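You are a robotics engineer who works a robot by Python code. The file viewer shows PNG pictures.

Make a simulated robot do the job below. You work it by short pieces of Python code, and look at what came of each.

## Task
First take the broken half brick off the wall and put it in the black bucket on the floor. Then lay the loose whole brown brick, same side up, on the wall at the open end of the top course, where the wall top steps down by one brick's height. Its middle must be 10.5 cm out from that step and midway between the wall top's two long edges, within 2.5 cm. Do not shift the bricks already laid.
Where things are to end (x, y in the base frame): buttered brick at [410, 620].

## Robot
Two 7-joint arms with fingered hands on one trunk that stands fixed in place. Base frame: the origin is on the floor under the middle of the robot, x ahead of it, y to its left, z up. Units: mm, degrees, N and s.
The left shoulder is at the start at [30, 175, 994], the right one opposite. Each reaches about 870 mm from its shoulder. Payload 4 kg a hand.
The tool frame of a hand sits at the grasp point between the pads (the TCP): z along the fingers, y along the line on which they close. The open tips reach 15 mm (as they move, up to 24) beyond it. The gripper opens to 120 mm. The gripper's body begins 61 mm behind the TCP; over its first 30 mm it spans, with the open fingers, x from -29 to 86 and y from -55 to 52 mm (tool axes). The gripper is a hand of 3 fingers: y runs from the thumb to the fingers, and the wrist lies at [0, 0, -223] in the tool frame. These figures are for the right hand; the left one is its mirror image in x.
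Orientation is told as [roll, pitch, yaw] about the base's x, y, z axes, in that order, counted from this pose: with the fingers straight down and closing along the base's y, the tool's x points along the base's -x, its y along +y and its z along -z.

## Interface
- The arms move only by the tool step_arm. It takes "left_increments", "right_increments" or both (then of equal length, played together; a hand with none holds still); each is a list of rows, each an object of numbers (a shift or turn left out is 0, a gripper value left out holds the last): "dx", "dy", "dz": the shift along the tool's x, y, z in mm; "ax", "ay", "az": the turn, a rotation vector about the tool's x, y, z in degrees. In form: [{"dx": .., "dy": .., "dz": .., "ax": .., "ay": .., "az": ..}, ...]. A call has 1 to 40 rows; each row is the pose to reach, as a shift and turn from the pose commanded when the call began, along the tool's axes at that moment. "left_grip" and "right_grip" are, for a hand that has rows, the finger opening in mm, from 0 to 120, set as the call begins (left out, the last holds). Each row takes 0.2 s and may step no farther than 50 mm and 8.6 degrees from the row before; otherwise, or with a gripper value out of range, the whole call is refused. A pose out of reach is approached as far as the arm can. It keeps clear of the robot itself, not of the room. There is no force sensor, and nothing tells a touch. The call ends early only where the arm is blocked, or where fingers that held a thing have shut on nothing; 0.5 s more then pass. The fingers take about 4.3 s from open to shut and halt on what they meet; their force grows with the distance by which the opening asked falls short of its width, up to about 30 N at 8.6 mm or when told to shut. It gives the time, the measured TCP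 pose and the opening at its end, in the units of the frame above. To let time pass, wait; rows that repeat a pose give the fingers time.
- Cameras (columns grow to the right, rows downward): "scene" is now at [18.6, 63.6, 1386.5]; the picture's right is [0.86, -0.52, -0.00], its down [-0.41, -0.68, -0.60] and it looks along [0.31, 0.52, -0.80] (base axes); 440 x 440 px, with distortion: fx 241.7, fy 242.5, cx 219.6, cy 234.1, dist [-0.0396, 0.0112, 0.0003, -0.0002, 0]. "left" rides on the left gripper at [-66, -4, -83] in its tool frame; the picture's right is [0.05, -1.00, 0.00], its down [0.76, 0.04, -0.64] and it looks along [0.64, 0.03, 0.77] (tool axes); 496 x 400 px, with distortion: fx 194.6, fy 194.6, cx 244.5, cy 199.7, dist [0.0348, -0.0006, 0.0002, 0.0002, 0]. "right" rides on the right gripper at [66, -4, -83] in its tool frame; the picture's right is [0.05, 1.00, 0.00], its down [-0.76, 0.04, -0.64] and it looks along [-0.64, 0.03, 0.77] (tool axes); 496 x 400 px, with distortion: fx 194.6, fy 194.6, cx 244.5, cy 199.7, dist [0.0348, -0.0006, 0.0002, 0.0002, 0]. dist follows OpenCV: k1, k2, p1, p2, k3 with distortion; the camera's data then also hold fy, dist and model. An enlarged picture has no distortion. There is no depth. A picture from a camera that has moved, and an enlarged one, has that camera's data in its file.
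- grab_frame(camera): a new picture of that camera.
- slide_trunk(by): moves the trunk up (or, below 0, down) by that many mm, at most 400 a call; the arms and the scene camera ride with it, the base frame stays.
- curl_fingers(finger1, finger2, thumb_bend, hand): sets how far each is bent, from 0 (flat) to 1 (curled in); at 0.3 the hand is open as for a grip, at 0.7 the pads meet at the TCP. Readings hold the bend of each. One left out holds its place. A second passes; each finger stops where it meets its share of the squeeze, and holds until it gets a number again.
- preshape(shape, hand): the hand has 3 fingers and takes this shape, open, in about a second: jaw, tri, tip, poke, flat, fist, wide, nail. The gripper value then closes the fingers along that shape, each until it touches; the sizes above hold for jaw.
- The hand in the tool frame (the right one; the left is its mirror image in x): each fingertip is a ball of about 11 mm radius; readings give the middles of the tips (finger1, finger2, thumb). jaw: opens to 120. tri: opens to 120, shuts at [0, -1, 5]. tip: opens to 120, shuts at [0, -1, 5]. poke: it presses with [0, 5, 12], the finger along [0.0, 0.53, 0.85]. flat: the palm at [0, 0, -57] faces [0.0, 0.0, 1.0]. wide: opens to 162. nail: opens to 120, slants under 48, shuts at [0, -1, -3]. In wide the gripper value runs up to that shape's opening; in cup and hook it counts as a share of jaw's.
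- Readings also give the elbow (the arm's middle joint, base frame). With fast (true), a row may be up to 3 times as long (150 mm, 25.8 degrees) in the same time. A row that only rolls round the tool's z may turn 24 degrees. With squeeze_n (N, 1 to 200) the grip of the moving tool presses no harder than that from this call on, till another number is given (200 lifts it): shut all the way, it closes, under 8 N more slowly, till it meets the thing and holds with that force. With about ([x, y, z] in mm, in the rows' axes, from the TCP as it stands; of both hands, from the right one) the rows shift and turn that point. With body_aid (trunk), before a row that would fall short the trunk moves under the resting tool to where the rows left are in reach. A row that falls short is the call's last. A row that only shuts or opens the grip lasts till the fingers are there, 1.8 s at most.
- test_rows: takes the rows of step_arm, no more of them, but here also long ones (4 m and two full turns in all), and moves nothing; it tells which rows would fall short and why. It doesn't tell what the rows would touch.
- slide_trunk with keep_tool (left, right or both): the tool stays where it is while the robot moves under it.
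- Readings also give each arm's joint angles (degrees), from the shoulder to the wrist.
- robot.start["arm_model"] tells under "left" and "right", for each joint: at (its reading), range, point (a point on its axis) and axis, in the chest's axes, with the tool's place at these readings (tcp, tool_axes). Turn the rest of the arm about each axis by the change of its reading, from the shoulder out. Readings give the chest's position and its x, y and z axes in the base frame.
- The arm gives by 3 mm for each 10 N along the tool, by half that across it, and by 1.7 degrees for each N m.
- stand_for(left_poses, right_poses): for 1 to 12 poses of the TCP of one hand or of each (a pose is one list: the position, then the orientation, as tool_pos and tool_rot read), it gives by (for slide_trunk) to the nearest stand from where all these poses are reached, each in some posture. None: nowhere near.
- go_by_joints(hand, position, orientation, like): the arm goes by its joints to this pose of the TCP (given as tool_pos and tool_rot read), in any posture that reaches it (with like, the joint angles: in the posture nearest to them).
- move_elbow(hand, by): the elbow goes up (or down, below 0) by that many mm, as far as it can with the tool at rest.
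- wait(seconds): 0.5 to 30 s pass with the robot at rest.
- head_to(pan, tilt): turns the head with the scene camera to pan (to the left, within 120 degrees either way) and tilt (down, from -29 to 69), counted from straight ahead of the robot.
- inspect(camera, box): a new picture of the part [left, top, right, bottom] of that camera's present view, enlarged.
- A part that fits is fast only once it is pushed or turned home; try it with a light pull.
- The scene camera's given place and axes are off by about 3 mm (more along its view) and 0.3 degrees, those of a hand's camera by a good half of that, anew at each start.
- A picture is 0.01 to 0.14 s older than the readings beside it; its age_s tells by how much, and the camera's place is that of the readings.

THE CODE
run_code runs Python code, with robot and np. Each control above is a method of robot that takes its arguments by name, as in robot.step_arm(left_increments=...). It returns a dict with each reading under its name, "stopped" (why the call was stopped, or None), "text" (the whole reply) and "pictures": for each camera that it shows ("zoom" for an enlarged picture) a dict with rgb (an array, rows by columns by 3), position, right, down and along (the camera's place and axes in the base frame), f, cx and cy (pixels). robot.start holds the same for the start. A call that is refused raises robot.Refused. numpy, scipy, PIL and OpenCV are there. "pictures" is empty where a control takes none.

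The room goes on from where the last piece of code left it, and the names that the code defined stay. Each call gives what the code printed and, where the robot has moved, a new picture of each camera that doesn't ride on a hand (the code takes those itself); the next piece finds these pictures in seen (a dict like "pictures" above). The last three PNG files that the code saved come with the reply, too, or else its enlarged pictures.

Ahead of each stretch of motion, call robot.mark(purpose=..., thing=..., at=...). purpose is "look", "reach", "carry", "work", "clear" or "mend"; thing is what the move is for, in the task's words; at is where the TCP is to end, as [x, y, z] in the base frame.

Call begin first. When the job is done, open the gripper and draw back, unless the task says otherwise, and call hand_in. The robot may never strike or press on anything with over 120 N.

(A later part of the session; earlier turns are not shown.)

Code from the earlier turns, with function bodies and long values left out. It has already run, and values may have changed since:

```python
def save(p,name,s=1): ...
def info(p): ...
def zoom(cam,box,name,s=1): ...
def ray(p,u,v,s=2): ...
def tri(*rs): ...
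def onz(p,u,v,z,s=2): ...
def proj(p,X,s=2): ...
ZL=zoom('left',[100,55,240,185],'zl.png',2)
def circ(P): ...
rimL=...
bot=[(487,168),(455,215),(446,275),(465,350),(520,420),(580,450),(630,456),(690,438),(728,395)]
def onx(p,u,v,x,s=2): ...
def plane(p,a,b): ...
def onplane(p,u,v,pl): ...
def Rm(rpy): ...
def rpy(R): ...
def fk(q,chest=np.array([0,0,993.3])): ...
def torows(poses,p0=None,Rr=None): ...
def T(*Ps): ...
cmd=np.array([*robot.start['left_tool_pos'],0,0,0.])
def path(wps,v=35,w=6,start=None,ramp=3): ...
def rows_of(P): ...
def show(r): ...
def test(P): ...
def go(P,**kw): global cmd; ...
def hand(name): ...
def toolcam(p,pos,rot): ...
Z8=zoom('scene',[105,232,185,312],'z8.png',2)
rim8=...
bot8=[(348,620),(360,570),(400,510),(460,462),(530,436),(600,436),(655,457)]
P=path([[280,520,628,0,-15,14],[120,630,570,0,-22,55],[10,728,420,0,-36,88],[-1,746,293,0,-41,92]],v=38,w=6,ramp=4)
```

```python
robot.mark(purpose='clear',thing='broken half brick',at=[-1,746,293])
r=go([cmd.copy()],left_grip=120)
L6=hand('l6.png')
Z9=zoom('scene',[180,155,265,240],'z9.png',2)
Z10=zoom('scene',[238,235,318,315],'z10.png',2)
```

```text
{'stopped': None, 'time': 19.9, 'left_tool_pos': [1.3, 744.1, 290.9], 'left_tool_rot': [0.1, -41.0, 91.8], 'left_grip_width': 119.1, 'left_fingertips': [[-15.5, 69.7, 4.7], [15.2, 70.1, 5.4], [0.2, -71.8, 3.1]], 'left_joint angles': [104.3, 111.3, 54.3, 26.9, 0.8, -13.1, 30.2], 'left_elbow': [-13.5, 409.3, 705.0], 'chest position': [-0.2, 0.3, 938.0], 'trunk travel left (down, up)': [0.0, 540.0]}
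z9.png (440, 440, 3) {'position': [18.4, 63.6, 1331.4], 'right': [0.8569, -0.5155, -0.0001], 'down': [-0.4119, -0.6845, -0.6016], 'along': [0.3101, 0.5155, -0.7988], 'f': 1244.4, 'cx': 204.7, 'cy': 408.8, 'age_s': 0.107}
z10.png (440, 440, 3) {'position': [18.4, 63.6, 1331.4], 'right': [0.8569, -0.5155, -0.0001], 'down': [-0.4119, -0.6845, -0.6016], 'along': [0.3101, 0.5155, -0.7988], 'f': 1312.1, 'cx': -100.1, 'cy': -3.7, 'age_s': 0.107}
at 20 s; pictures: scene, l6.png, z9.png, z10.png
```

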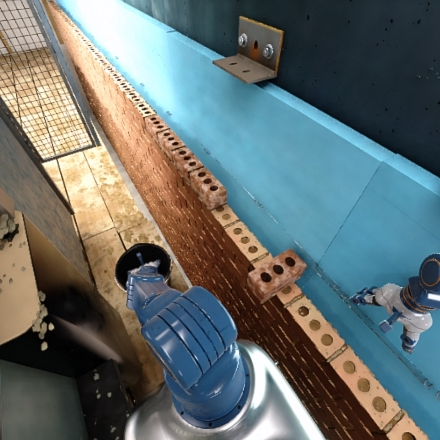

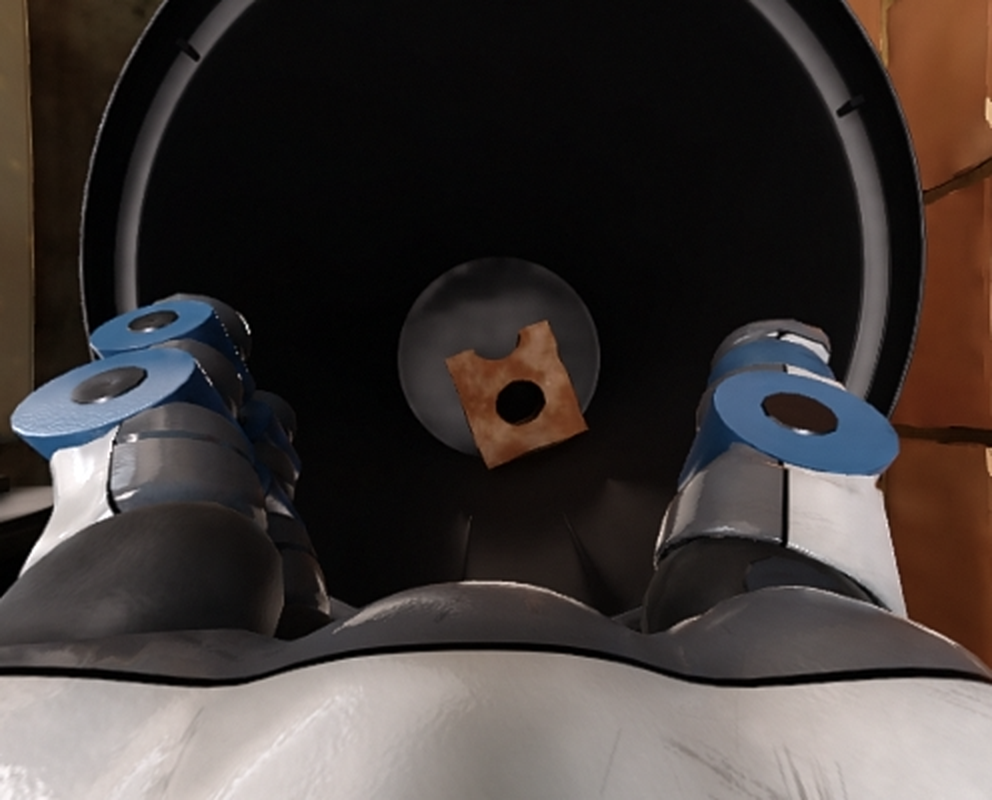

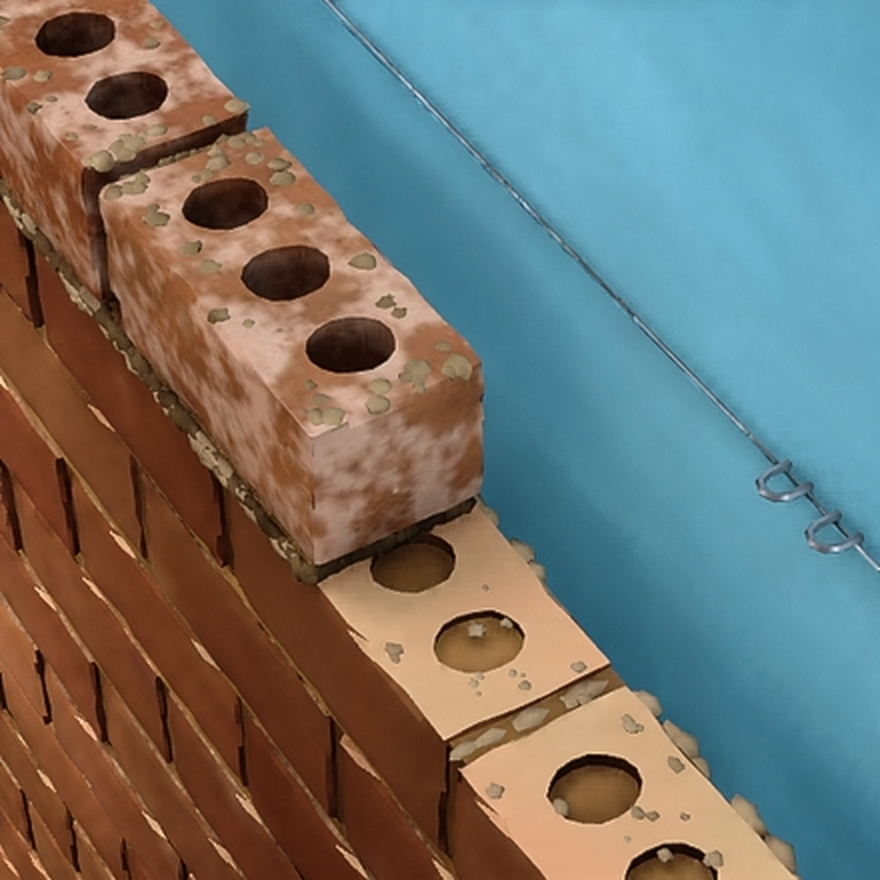

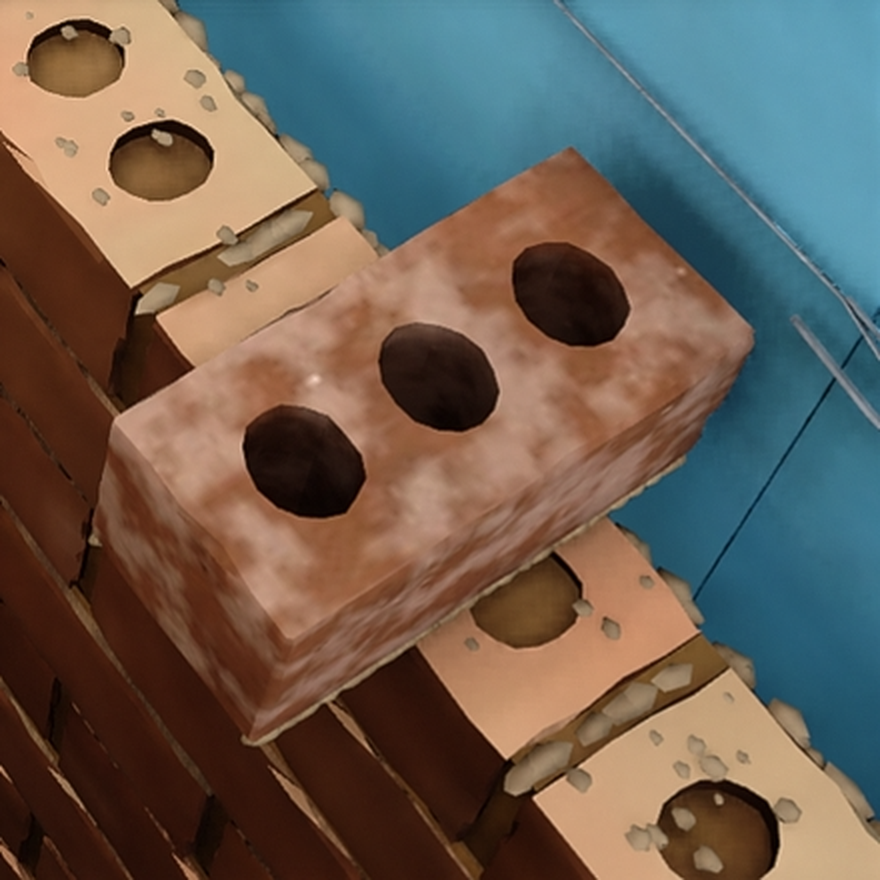

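```python
print('brick top',[onz(Z10,*p,604).tolist() for p in [(112,420),(571,147),(754,332),(292,641)]],onz(Z10,438,377,604))
print('step top',[onz(Z9,*p,603).tolist() for p in [(312,439),(482,362),(267,127),(101,195)]])
print('wall',[onz(Z9,*p,515).tolist() for p in [(320,584),(478,503),(444,740),(609,664)]])
robot.mark(purpose='reach',thing='loose whole brown brick',at=[395,302,589])
P=path([[12,715,420,0,-35,86],[130,585,600,0,-20,55],[290,400,680,0,-7,14],[392,303,655,0,0,1.5]],v=46,w=7,ramp=3)
if test(P):
    r=go(P);L7=hand('l7.png')
```

```text
brick top [[298.2, 341.8, 604.0], [487.2, 346.1, 604.0], [490.0, 262.6, 604.0], [301.7, 255.5, 604.0]] [394.1 301.5 604. ]
step top [[367.7, 722.9, 603.0], [452.6, 725.8, 603.0], [451.1, 911.3, 603.0], [363.3, 907.4, 603.0]]
wall [[368.1, 721.9, 515.0], [454.1, 728.0, 515.0], [368.8, 618.3, 515.0], [451.7, 617.4, 515.0]]
21 rows: every row is in reach
left fingertips at the last pose, as now bent (base frame): [[405.0, 373.0, 648.0], [375.0, 372.0, 648.0], [393.0, 230.0, 650.0]]
{'stopped': None, 'time': 24.6, 'left_tool_pos': [390.5, 301.7, 653.3], 'left_tool_rot': [0.2, 0.1, 1.5], 'left_grip_width': 118.8, 'left_fingertips': [[-14.9, 70.9, 3.6], [15.2, 70.1, 5.4], [0.2, -71.8, 3.1]], 'left_joint angles': [40.8, 38.5, 23.8, 119.1, 113.1, -36.4, -51.8], 'left_elbow': [213.7, 390.0, 1114.7], 'chest position': [0.1, 0.4, 938.2], 'trunk travel left (down, up)': [0.0, 540.0]}
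at 25 s; pictures: scene, l7.png
```

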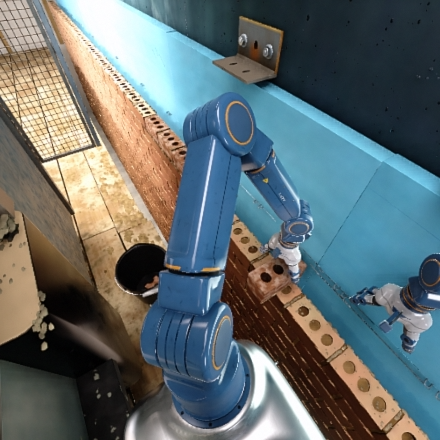

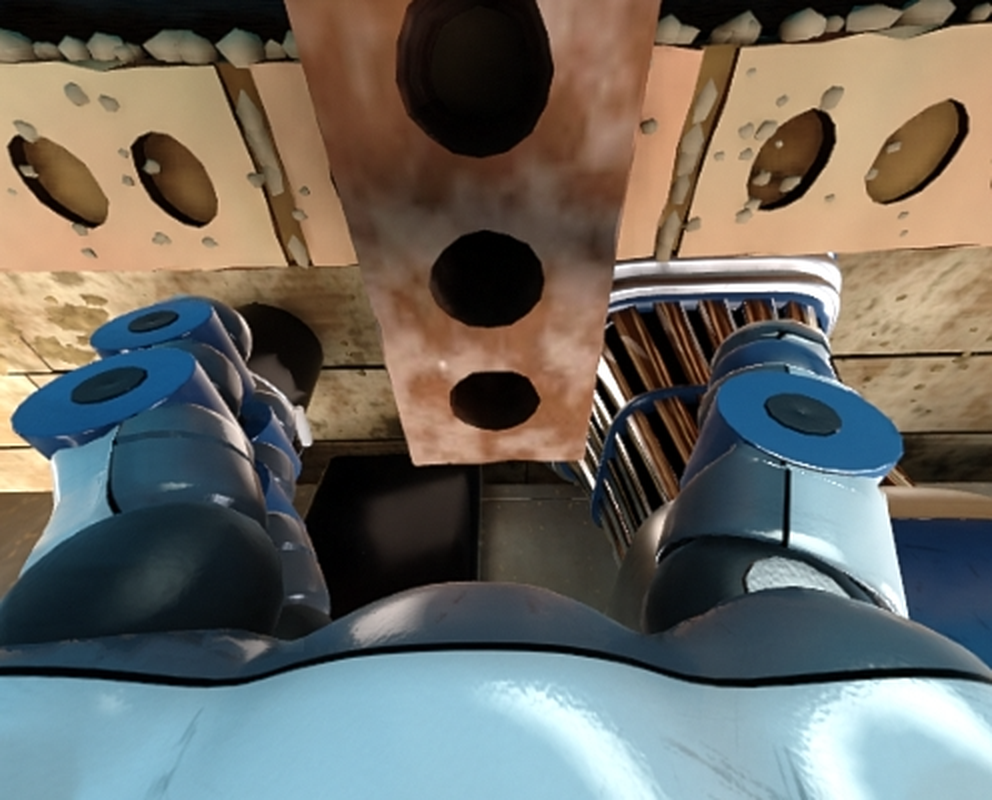

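```python
print(info(L7))
for a,b in [((112,420),(413,465)),((292,641),(582,460)),((304,461),(495,400)),((438,377),(487,281)),((570,294),(475,76)),((314,380),(443,366))]:
    print(tri(ray(Z10,*a),ray(L7,*b)),onz(L7,*b,604))
print('edges',[onz(L7,*b,604).tolist() for b in [(286,0),(320,130),(360,270),(660,0),(635,130),(614,260)]])
print('wall',[tri(ray(Z10,*a),ray(L7,*b)) for a,b in [((132,289),(287,266)),((317,188),(214,66)),((534,797),(677,259)),((731,668),(739,46))]])
G=[395.5,303,590,0,0,1.5]
P=path([G,[391,303,620,0,0,1.5],[384,400,622,0,0,55],[395,520,622,0,0,90],[410.5,605,615,0,0,90],[410.5,620,590,0,0,90]],v=40,w=7)
test(P)
```

```text
{'position': [457.7, 299.5, 735.7], 'right': [-0.0279, -0.9996, -0.0011], 'down': [-0.7646, 0.0207, 0.6441], 'along': [-0.6438, 0.0189, -0.765], 'f': 194.6, 'cx': 244.5, 'cy': 199.7, 'fy': 194.6, 'dist': [0.0348, -0.0006, 0.0002, 0.0002, 0.0], 'model': 'radial', 'age_s': 0.111}
(array([299.8, 344. , 600. ]), [0.6, 0.6]) [304.2 343.3 604. ]
(array([302.7, 256.2, 601.3]), [0.0, 0.0]) [305.8 257.  604. ]
(array([342.6, 300.9, 599.3]), [0.6, 0.6]) [346.7 300.3 604. ]
(array([398. , 303.1, 596.8]), [0.9, 0.9]) [401.4 302.1 604. ]
(array([454.9, 304.8, 595.6]), [1.2, 1.2]) [455.6 303.4 604. ]
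(array([362.4, 322.2, 599.4]), [0.1, 0.1]) [365.6 321.4 604. ]
edges [[469.5, 346.6, 604.0], [445.3, 346.7, 604.0], [406.4, 345.6, 604.0], [467.1, 259.8, 604.0], [443.0, 260.0, 604.0], [407.4, 259.0, 604.0]]
wall [(array([372.2, 419.6, 508.1]), [1.4, 1.4]), (array([458.8, 421.1, 503.3]), [0.9, 0.9]), (array([371.5, 197.1, 513.7]), [1.3, 1.3]), (array([457.5, 197.1, 511. ]), [2.2, 2.2])]
22 rows: every row is in reach
left fingertips at the last pose, as now bent (base frame): [[339.0, 634.0, 584.0], [340.0, 604.0, 583.0], [482.0, 619.0, 585.0]]
at 25 s; pictures: scene
```

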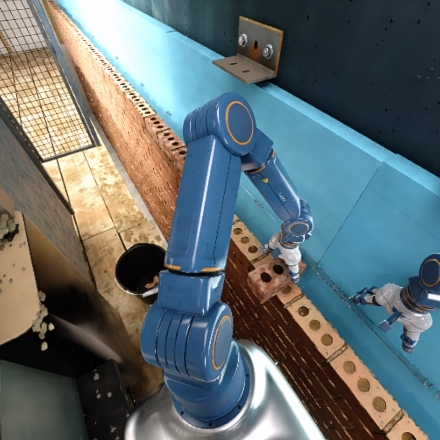

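```python
print([onz(L7,*b,515).tolist() for b in [(287,266),(214,66),(677,259),(739,46)]])
robot.mark(purpose='reach',thing='loose whole brown brick',at=[398,302,588])
P=path([[399.5,303.5,590,0,0,1.3]],v=26,ramp=2)
r=go(P)
r=go([cmd.copy()],left_grip=0);print(r['left_bend'])
L8=hand('l8.png')
if r['left_grip_width']<90 and min(r['left_bend'])>0.38:
    robot.mark(purpose='carry',thing='loose whole brown brick',at=[410,620,589])
    P=path([[398,303.5,615,0,0,1.3]],v=9,ramp=2)
    r=go(P);L9=hand('l9.png')
    Z11=zoom('scene',[238,225,323,310],'z11.png',2)
```

```text
[[374.7, 417.4, 515.0], [458.9, 415.8, 515.0], [372.7, 196.6, 515.0], [459.1, 197.3, 515.0]]
{'stopped': None, 'time': 26.1, 'left_tool_pos': [397.4, 302.6, 585.8], 'left_tool_rot': [0.1, 0.0, 1.5], 'left_grip_width': 118.8, 'left_fingertips': [[-14.9, 70.9, 3.6], [15.2, 70.1, 5.4], [0.2, -71.8, 3.1]], 'left_joint angles': [38.5, 48.7, 17.8, 113.8, 103.9, -32.1, -45.3], 'left_elbow': [250.0, 393.9, 1065.5], 'chest position': [0.0, 0.3, 938.2], 'trunk travel left (down, up)': [0.0, 540.0]}
{'stopped': None, 'time': 28.3, 'left_tool_pos': [397.4, 302.2, 585.5], 'left_tool_rot': [0.2, 0.0, 1.5], 'left_grip_width': 83.2, 'left_fingertips': [[-15.1, 52.6, 5.0], [15.7, 53.3, 5.4], [0.1, -52.8, 3.5]], 'left_joint angles': [38.3, 48.7, 17.6, 113.9, 103.7, -32.0, -44.9], 'left_elbow': [250.7, 391.7, 1066.5], 'chest position': [0.2, 0.3, 938.2], 'trunk travel left (down, up)': [0.0, 540.0]}
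[0.42, 0.42, 0.43]
{'stopped': None, 'time': 30.1, 'left_tool_pos': [398.4, 302.8, 613.9], 'left_tool_rot': [0.1, 0.1, 1.5], 'left_grip_width': 84.1, 'left_fingertips': [[-15.1, 52.6, 5.0], [15.7, 53.3, 5.4], [0.1, -52.8, 3.5]], 'left_joint angles': [39.2, 44.7, 20.1, 115.8, 107.7, -33.8, -48.0], 'left_elbow': [238.5, 394.1, 1083.7], 'chest position': [2.2, 1.5, 938.2], 'trunk travel left (down, up)': [0.0, 540.0]}
z11.png (440, 440, 3) {'position': [20.4, 64.7, 1331.5], 'right': [0.8569, -0.5155, -0.001], 'down': [-0.4128, -0.685, -0.6003], 'along': [0.3088, 0.5147, -0.7998], 'f': 1235.5, 'cx': -94.3, 'cy': 47.9, 'age_s': 0.105}
at 30 s; pictures: scene, l8.png, l9.png, z11.png
```

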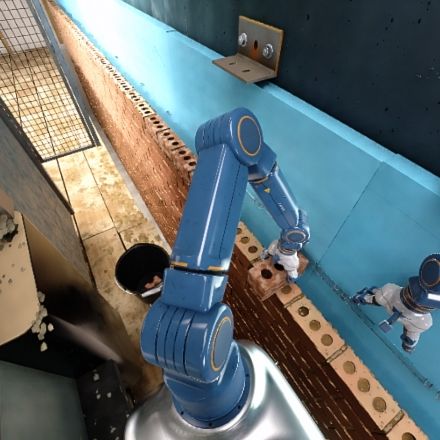

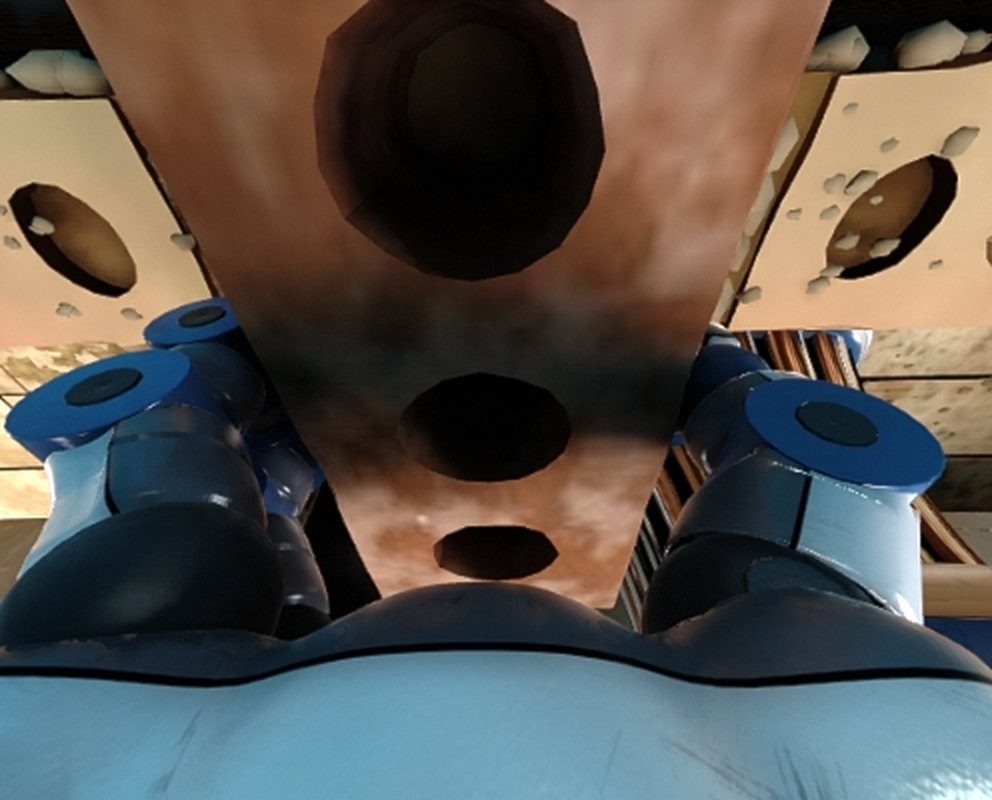

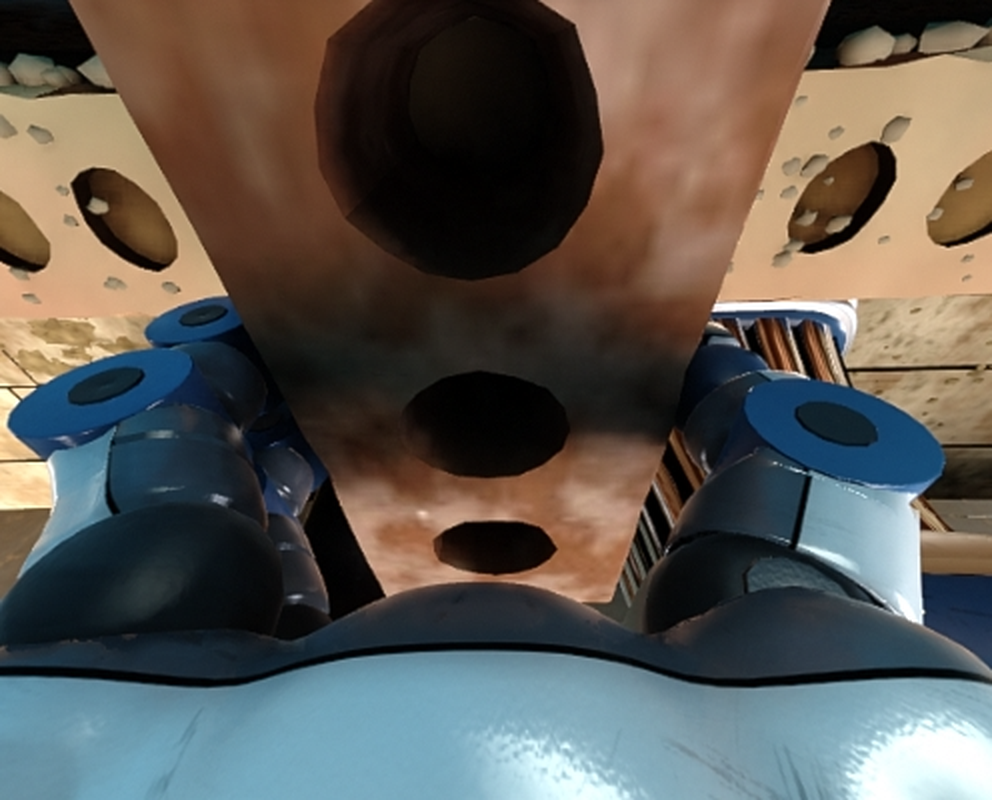

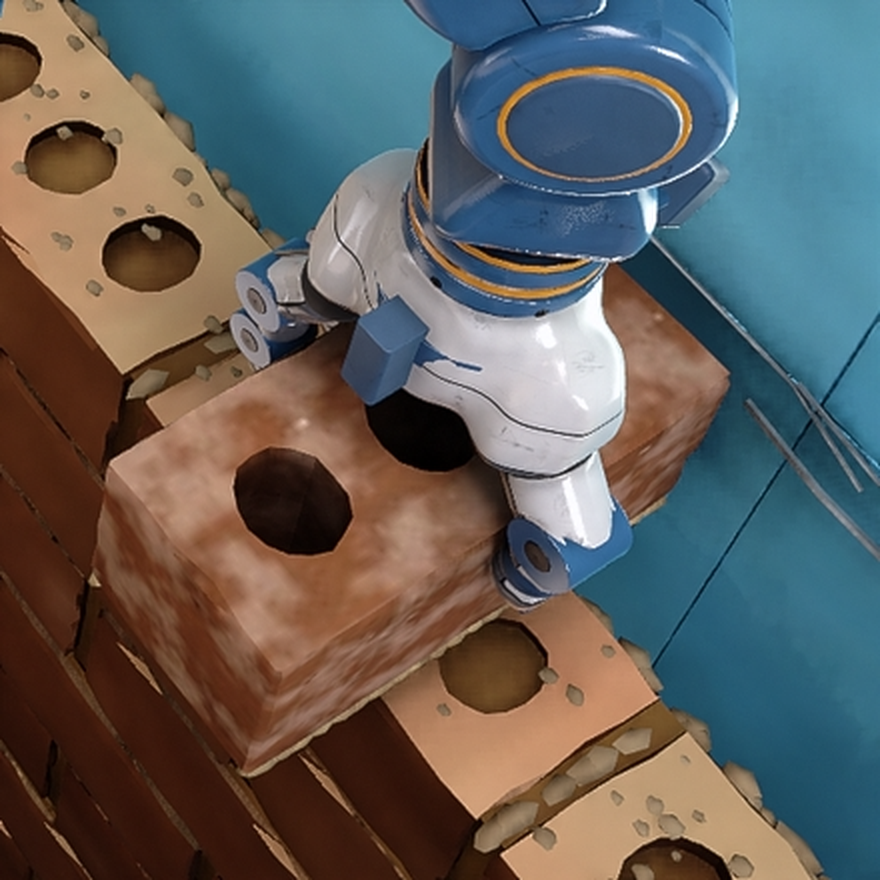

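```python
robot.mark(purpose='carry',thing='loose whole brown brick',at=[410,620,587])
P=path([[385,330,620,0,0,10],[384,440,622,0,0,58],[400,545,618,0,0,87],[411,606,608,0,0,89.8]],v=28,w=6,ramp=4)
def corners(p): 
    a=np.radians(p[5]);Rz=np.array([[np.cos(a),-np.sin(a)],[np.sin(a),np.cos(a)]])
    return p[:2]+np.array([[95,44],[95,-44],[-95,44],[-95,-44]])@Rz.T
print('max x',max(corners(p)[:,0].max() for p in P),'max y',max(corners(p)[:,1].max() for p in P))
if test(P):
    r=go(P);L10=hand('l10.png')
    Z12=zoom('scene',[180,160,270,250],'z12.png',2)
```

```text
max x 492.83749568983507 max y 701.1530098897599
21 rows: every row is in reach
left fingertips at the last pose, as now bent (base frame): [[358.0, 620.0, 601.0], [357.0, 590.0, 601.0], [464.0, 605.0, 603.0]]
{'stopped': None, 'time': 35.4, 'left_tool_pos': [408.1, 603.7, 608.5], 'left_tool_rot': [-0.1, 0.0, 89.5], 'left_grip_width': 84.1, 'left_fingertips': [[-15.1, 52.6, 5.0], [15.7, 53.3, 5.4], [0.1, -52.8, 3.5]], 'left_joint angles': [59.2, 56.0, 19.7, 64.1, 141.8, -51.2, -28.7], 'left_elbow': [190.5, 461.4, 1002.1], 'chest position': [0.6, 2.0, 937.9], 'trunk travel left (down, up)': [0.0, 540.0]}
z12.png (440, 440, 3) {'position': [20.3, 65.8, 1331.4], 'right': [0.8569, -0.5155, -0.0004], 'down': [-0.4128, -0.6856, -0.5996], 'along': [0.3088, 0.514, -0.8003], 'f': 1175.2, 'cx': 193.3, 'cy': 361.9, 'age_s': 0.12}
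at 35 s; pictures: scene, l10.png, z12.png
```

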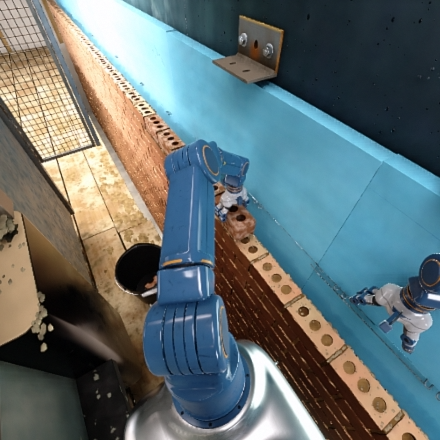

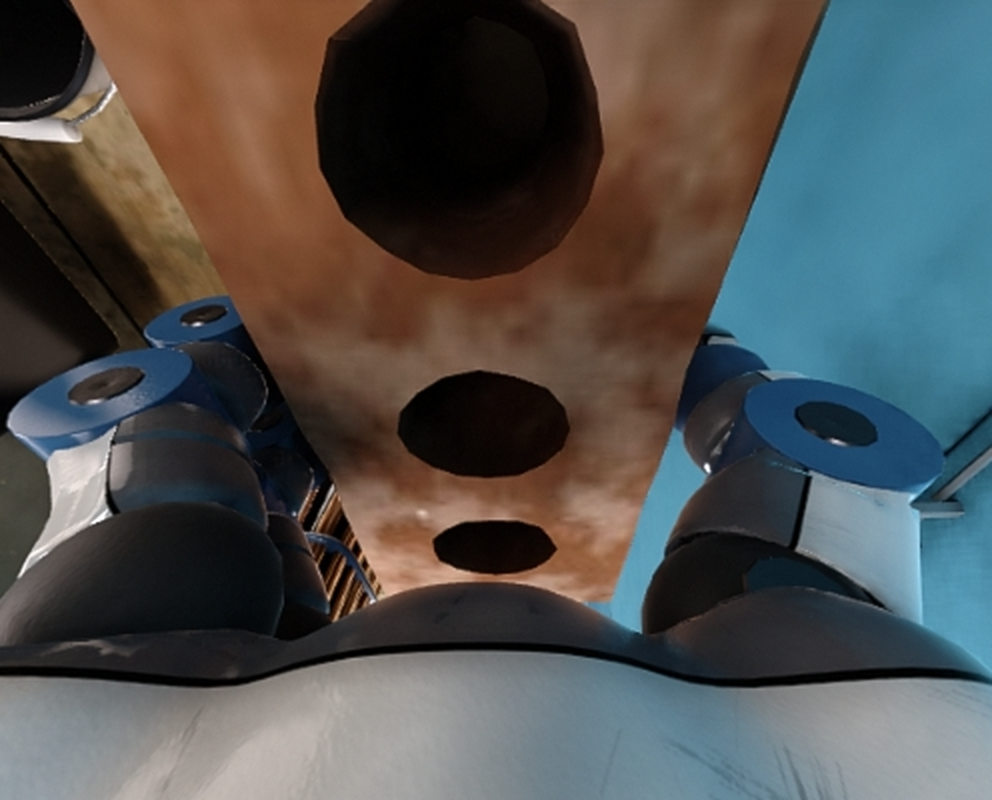

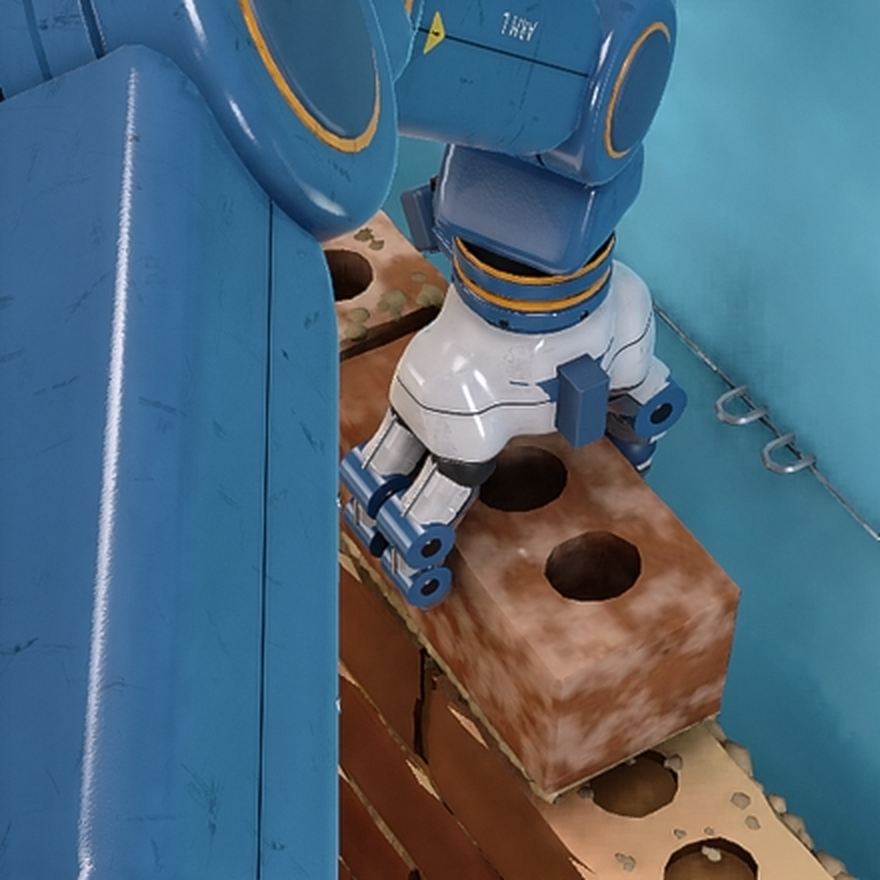

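```python
for z in (616,620,624):
    print(z,'near corners',[onz(Z12,*p,z).tolist() for p in [(553,686),(740,592)]],'holes',[onz(Z12,*p,z).tolist() for p in [(593,566),(521,479)]],'far edge',[onz(Z12,*p,z).tolist() for p in [(342,361),(420,329)]],'bottom',onz(Z12,551,795,z-79))
print('step corner',onz(Z12,450,283,603),'crumb',onz(Z12,429,294,605),onz(Z9,457,367,605))
print('wall crumbs',onz(Z12,740,800,516),onz(Z10,195,78,516),onz(Z12,626,861,516),onz(Z10,67,146,516))
for p in ((553,686),):
    o,d=ray(Z12,553,686);o2,d2=ray(Z12,740,592)
print(fk([59.2, 56.0, 19.7, 64.1, 141.8, -51.2, -28.7],np.array([.6,2,937.9]))[0],fk([38.3, 48.7, 17.6, 113.9, 103.7, -32.0, -44.9],np.array([.2,.3,938.2]))[0])
```

```text
616 near corners [[360.6, 508.1, 616.0], [450.2, 509.2, 616.0]] holes [[407.8, 550.6, 616.0], [408.9, 605.1, 616.0]] far edge [[380.4, 702.6, 616.0], [419.4, 702.1, 616.0]] bottom [366.  509.8 537. ]
620 near corners [[358.7, 505.6, 620.0], [447.8, 506.8, 620.0]] holes [[405.7, 547.9, 620.0], [406.7, 602.1, 620.0]] far edge [[378.4, 699.0, 620.0], [417.2, 698.5, 620.0]] bottom [364.3 507.6 541. ]
624 near corners [[356.8, 503.2, 624.0], [445.4, 504.3, 624.0]] holes [[403.5, 545.2, 624.0], [404.5, 599.1, 624.0]] far edge [[376.4, 695.5, 624.0], [414.9, 695.0, 624.0]] bottom [362.5 505.4 545. ]
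step corner [453.7 731.9 603. ] crumb [440.7 728.9 605. ] [440.7 726.9 605. ]
wall crumbs [442.3 478.2 516. ] [442.6 478.  516. ] [383.4 477.5 516. ] [383.3 477.5 516. ]
[409.24542312 605.80145528 610.20722821] [397.95761141 302.10865179 586.74846656]
at 35 s; pictures: none, as the robot has not moved
```

```python
robot.mark(purpose='carry',thing='loose whole brown brick',at=[414,623,586])
P=path([[416,623,597,0,0,89.8],[416.5,625.5,586,0,0,89.8]],v=10,ramp=2)
if test(P):
    r=go(P);L11=hand('l11.png')
    Z13=zoom('scene',[180,160,270,250],'z13.png',2)
```

```text
6 rows: every row is in reach
left fingertips at the last pose, as now bent (base frame): [[363.0, 640.0, 579.0], [363.0, 610.0, 579.0], [469.0, 624.0, 581.0]]
{'stopped': None, 'time': 37.0, 'left_tool_pos': [416.4, 622.8, 588.5], 'left_tool_rot': [0.4, -0.1, 89.6], 'left_grip_width': 84.0, 'left_fingertips': [[-15.1, 52.6, 5.0], [15.7, 53.3, 5.4], [0.1, -52.8, 3.5]], 'left_joint angles': [58.8, 62.4, 20.3, 53.5, 141.8, -54.8, -32.5], 'left_elbow': [200.5, 462.4, 966.6], 'chest position': [0.5, 1.5, 938.0], 'trunk travel left (down, up)': [0.0, 540.0]}
z13.png (440, 440, 3) {'position': [20.0, 65.1, 1331.6], 'right': [0.8569, -0.5155, -0.0006], 'down': [-0.4127, -0.6852, -0.6001], 'along': [0.309, 0.5145, -0.7999], 'f': 1175.2, 'cx': 193.3, 'cy': 361.9, 'age_s': 0.114}
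at 37 s; pictures: scene, l11.png, z13.png
```

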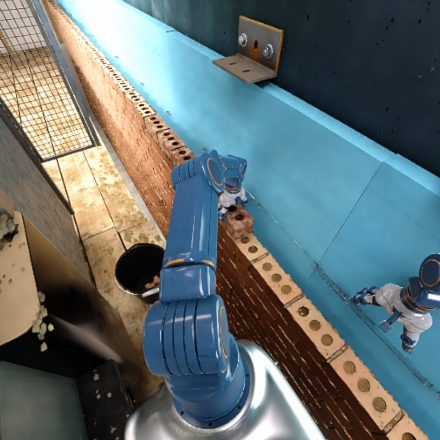

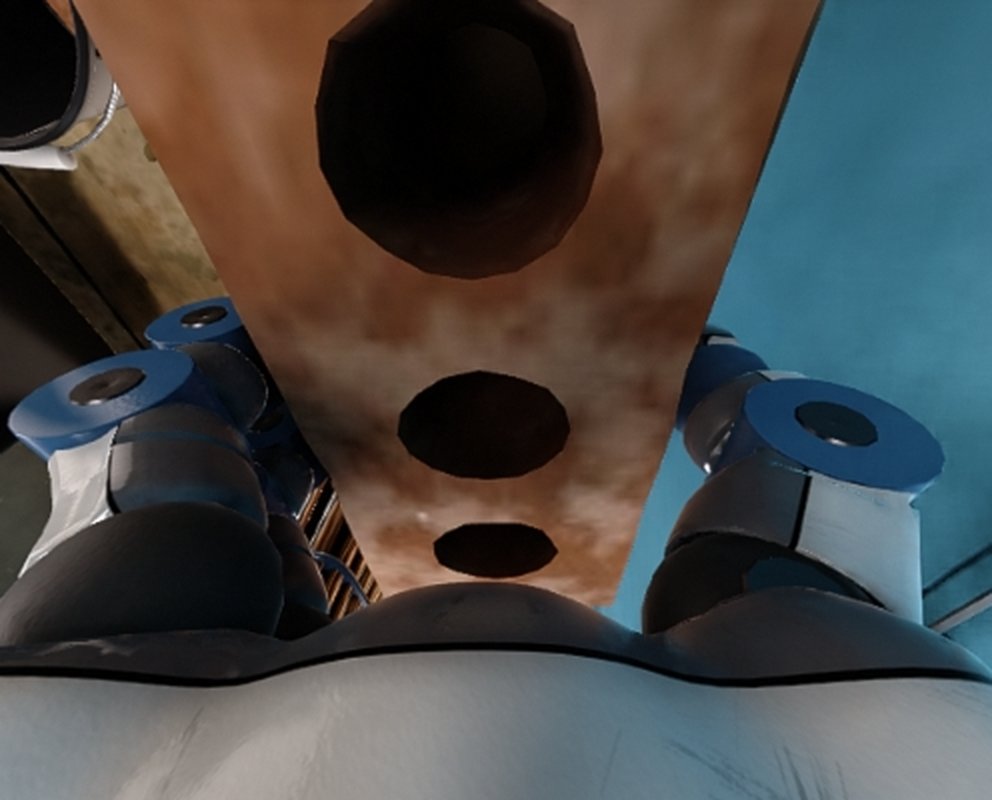

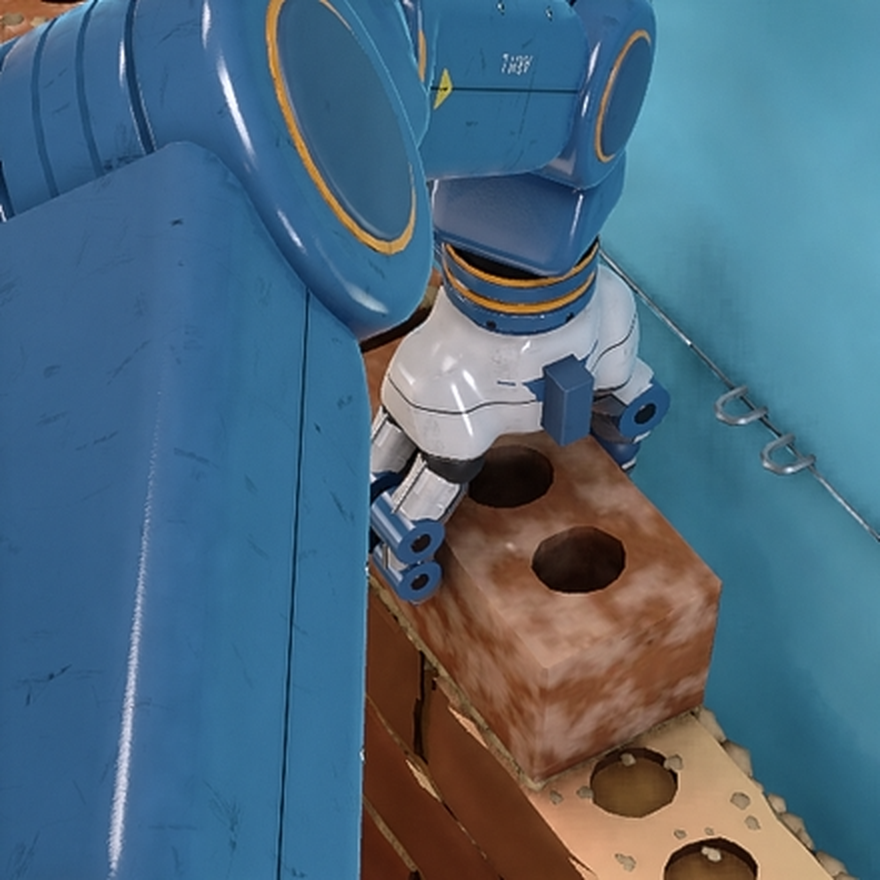

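```python
z=604
c=onz(Z13,509,476,z)
print('near corners',[onz(Z13,*p,z).tolist() for p in [(541,674),(722,583)]],'holes',onz(Z13,579,560,z),c,'far edge',[onz(Z13,*p,z).tolist() for p in [(363,352),(415,329)]])
if np.hypot(c[0]-410.3,c[1]-620)<7:
    robot.mark(purpose='clear',thing='loose whole brown brick',at=[190,580,720])
    r=go([cmd.copy()],left_grip=112)
    if r['left_grip_width']>105:
        P=path([[414,625,655,0,0,89.8],[340,612,705,0,0,86],[190,580,720,0,0,75]],v=38,ramp=3)
        if test(P):
            r=go(P)
            Z14=zoom('scene',[180,160,270,250],'z14.png',2)
            Z15=zoom('scene',[105,232,185,312],'z15.png',2)
            L12=hand('l12.png')
```

```text
near corners [[365.7, 523.1, 604.0], [454.2, 524.4, 604.0]] holes [411.5 564.5 604. ] [412.2 618.5 604. ] far edge [[397.4, 713.7, 604.0], [424.5, 714.3, 604.0]]
{'stopped': None, 'time': 39.1, 'left_tool_pos': [416.0, 623.0, 584.2], 'left_tool_rot': [-0.3, -0.1, 89.6], 'left_grip_width': 111.6, 'left_fingertips': [[-15.6, 67.1, 5.4], [14.7, 67.4, 5.1], [-0.3, -68.5, 2.8]], 'left_joint angles': [59.1, 63.2, 20.5, 52.9, 141.7, -54.4, -32.7], 'left_elbow': [202.1, 461.1, 961.6], 'chest position': [0.5, 0.8, 938.8], 'trunk travel left (down, up)': [0.0, 540.0]}
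12 rows: every row is in reach
left fingertips at the last pose, as now bent (base frame): [[129.0, 611.0, 713.0], [121.0, 582.0, 713.0], [255.0, 561.0, 715.0]]
{'stopped': None, 'time': 42.0, 'left_tool_pos': [187.5, 578.3, 718.1], 'left_tool_rot': [0.0, -0.2, 75.1], 'left_grip_width': 111.6, 'left_fingertips': [[-15.6, 67.1, 5.4], [14.7, 67.4, 5.1], [-0.3, -68.5, 2.8]], 'left_joint angles': [92.2, 21.8, 30.3, 108.6, 147.8, -37.6, -57.0], 'left_elbow': [40.8, 418.0, 1163.7], 'chest position': [0.3, 0.7, 938.8], 'trunk travel left (down, up)': [0.0, 540.0]}
z14.png (440, 440, 3) {'position': [18.5, 63.4, 1331.7], 'right': [0.8569, -0.5155, -0.0002], 'down': [-0.4119, -0.6844, -0.6016], 'along': [0.3099, 0.5156, -0.7988], 'f': 1175.2, 'cx': 193.3, 'cy': 361.9, 'age_s': 0.114}
z15.png (440, 440, 3) {'position': [18.5, 63.4, 1331.7], 'right': [0.8569, -0.5155, -0.0002], 'down': [-0.4119, -0.6844, -0.6016], 'along': [0.3099, 0.5156, -0.7988], 'f': 1307.8, 'cx': 627.5, 'cy': 13.1, 'age_s': 0.114}
at 42 s; pictures: scene, z14.png, z15.png, l12.png
```

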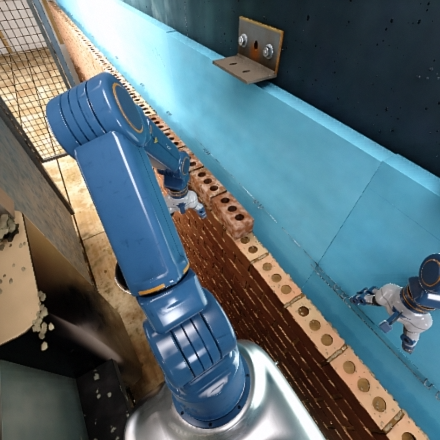

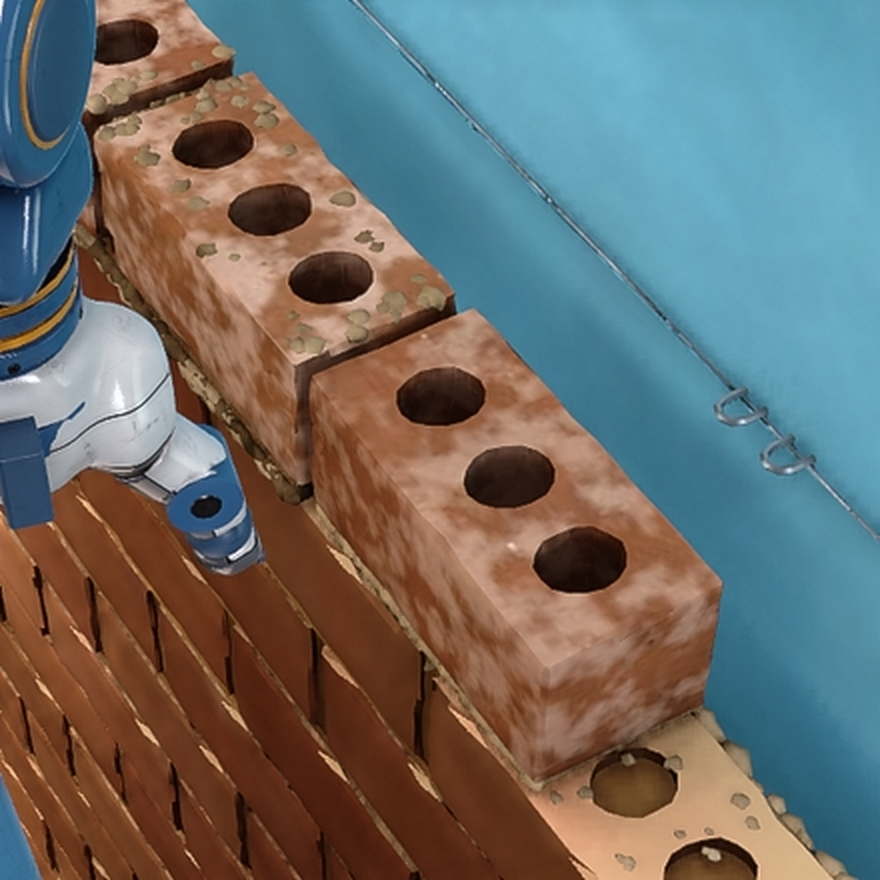

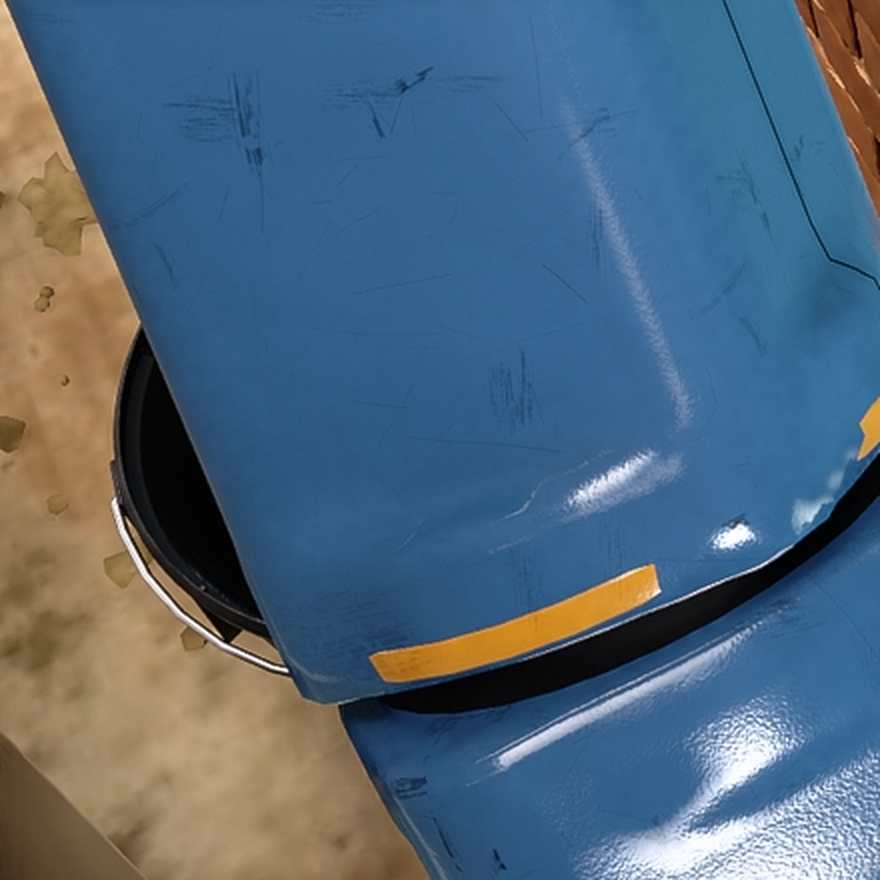

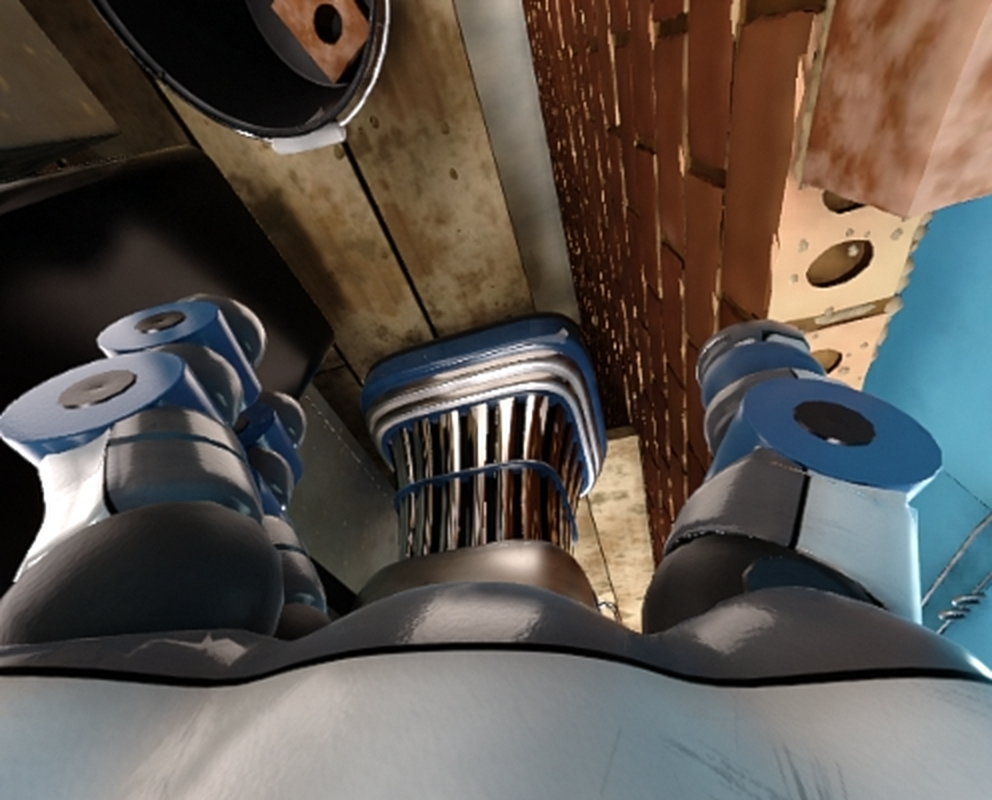

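```python
C=np.array([onz(Z14,*p,604) for p in [(312,377),(475,308),(723,582),(542,674)]]);print(C,C.mean(0),onz(Z14,509,476,604))
print('step',[onz(Z14,*p,604).tolist() for p in [(295,367),(455,294)]])
print('laid holes now',[onz(Z14,*p,604).tolist() for p in [(331,277),(270,209),(213,144)]])
print('laid holes before',[onz(Z9,*p,604).tolist() for p in [(351,344),(286,272),(225,203)]])
print('bucket lug',onz(Z8,107,497,255),onz(Z15,114,500,255))
```

```text
[[370.5 712.5 604. ]
 [454.6 712.6 604. ]
 [455.  524.8 604. ]
 [365.9 522.9 604. ]] [411.5 618.2 604. ] [412.3 618.8 604. ]
step [[367.2, 721.7, 604.0], [451.8, 724.9, 604.0]]
laid holes now [[409.7, 763.3, 604.0], [408.6, 817.8, 604.0], [408.1, 872.2, 604.0]]
laid holes before [[409.9, 763.2, 604.0], [408.7, 817.8, 604.0], [408.0, 872.5, 604.0]]
bucket lug [-148.   797.7  255. ] [-145.9  795.1  255. ]
at 42 s; pictures: none, as the robot has not moved
```

Request:
hand_in()

```text
Handed in.
```

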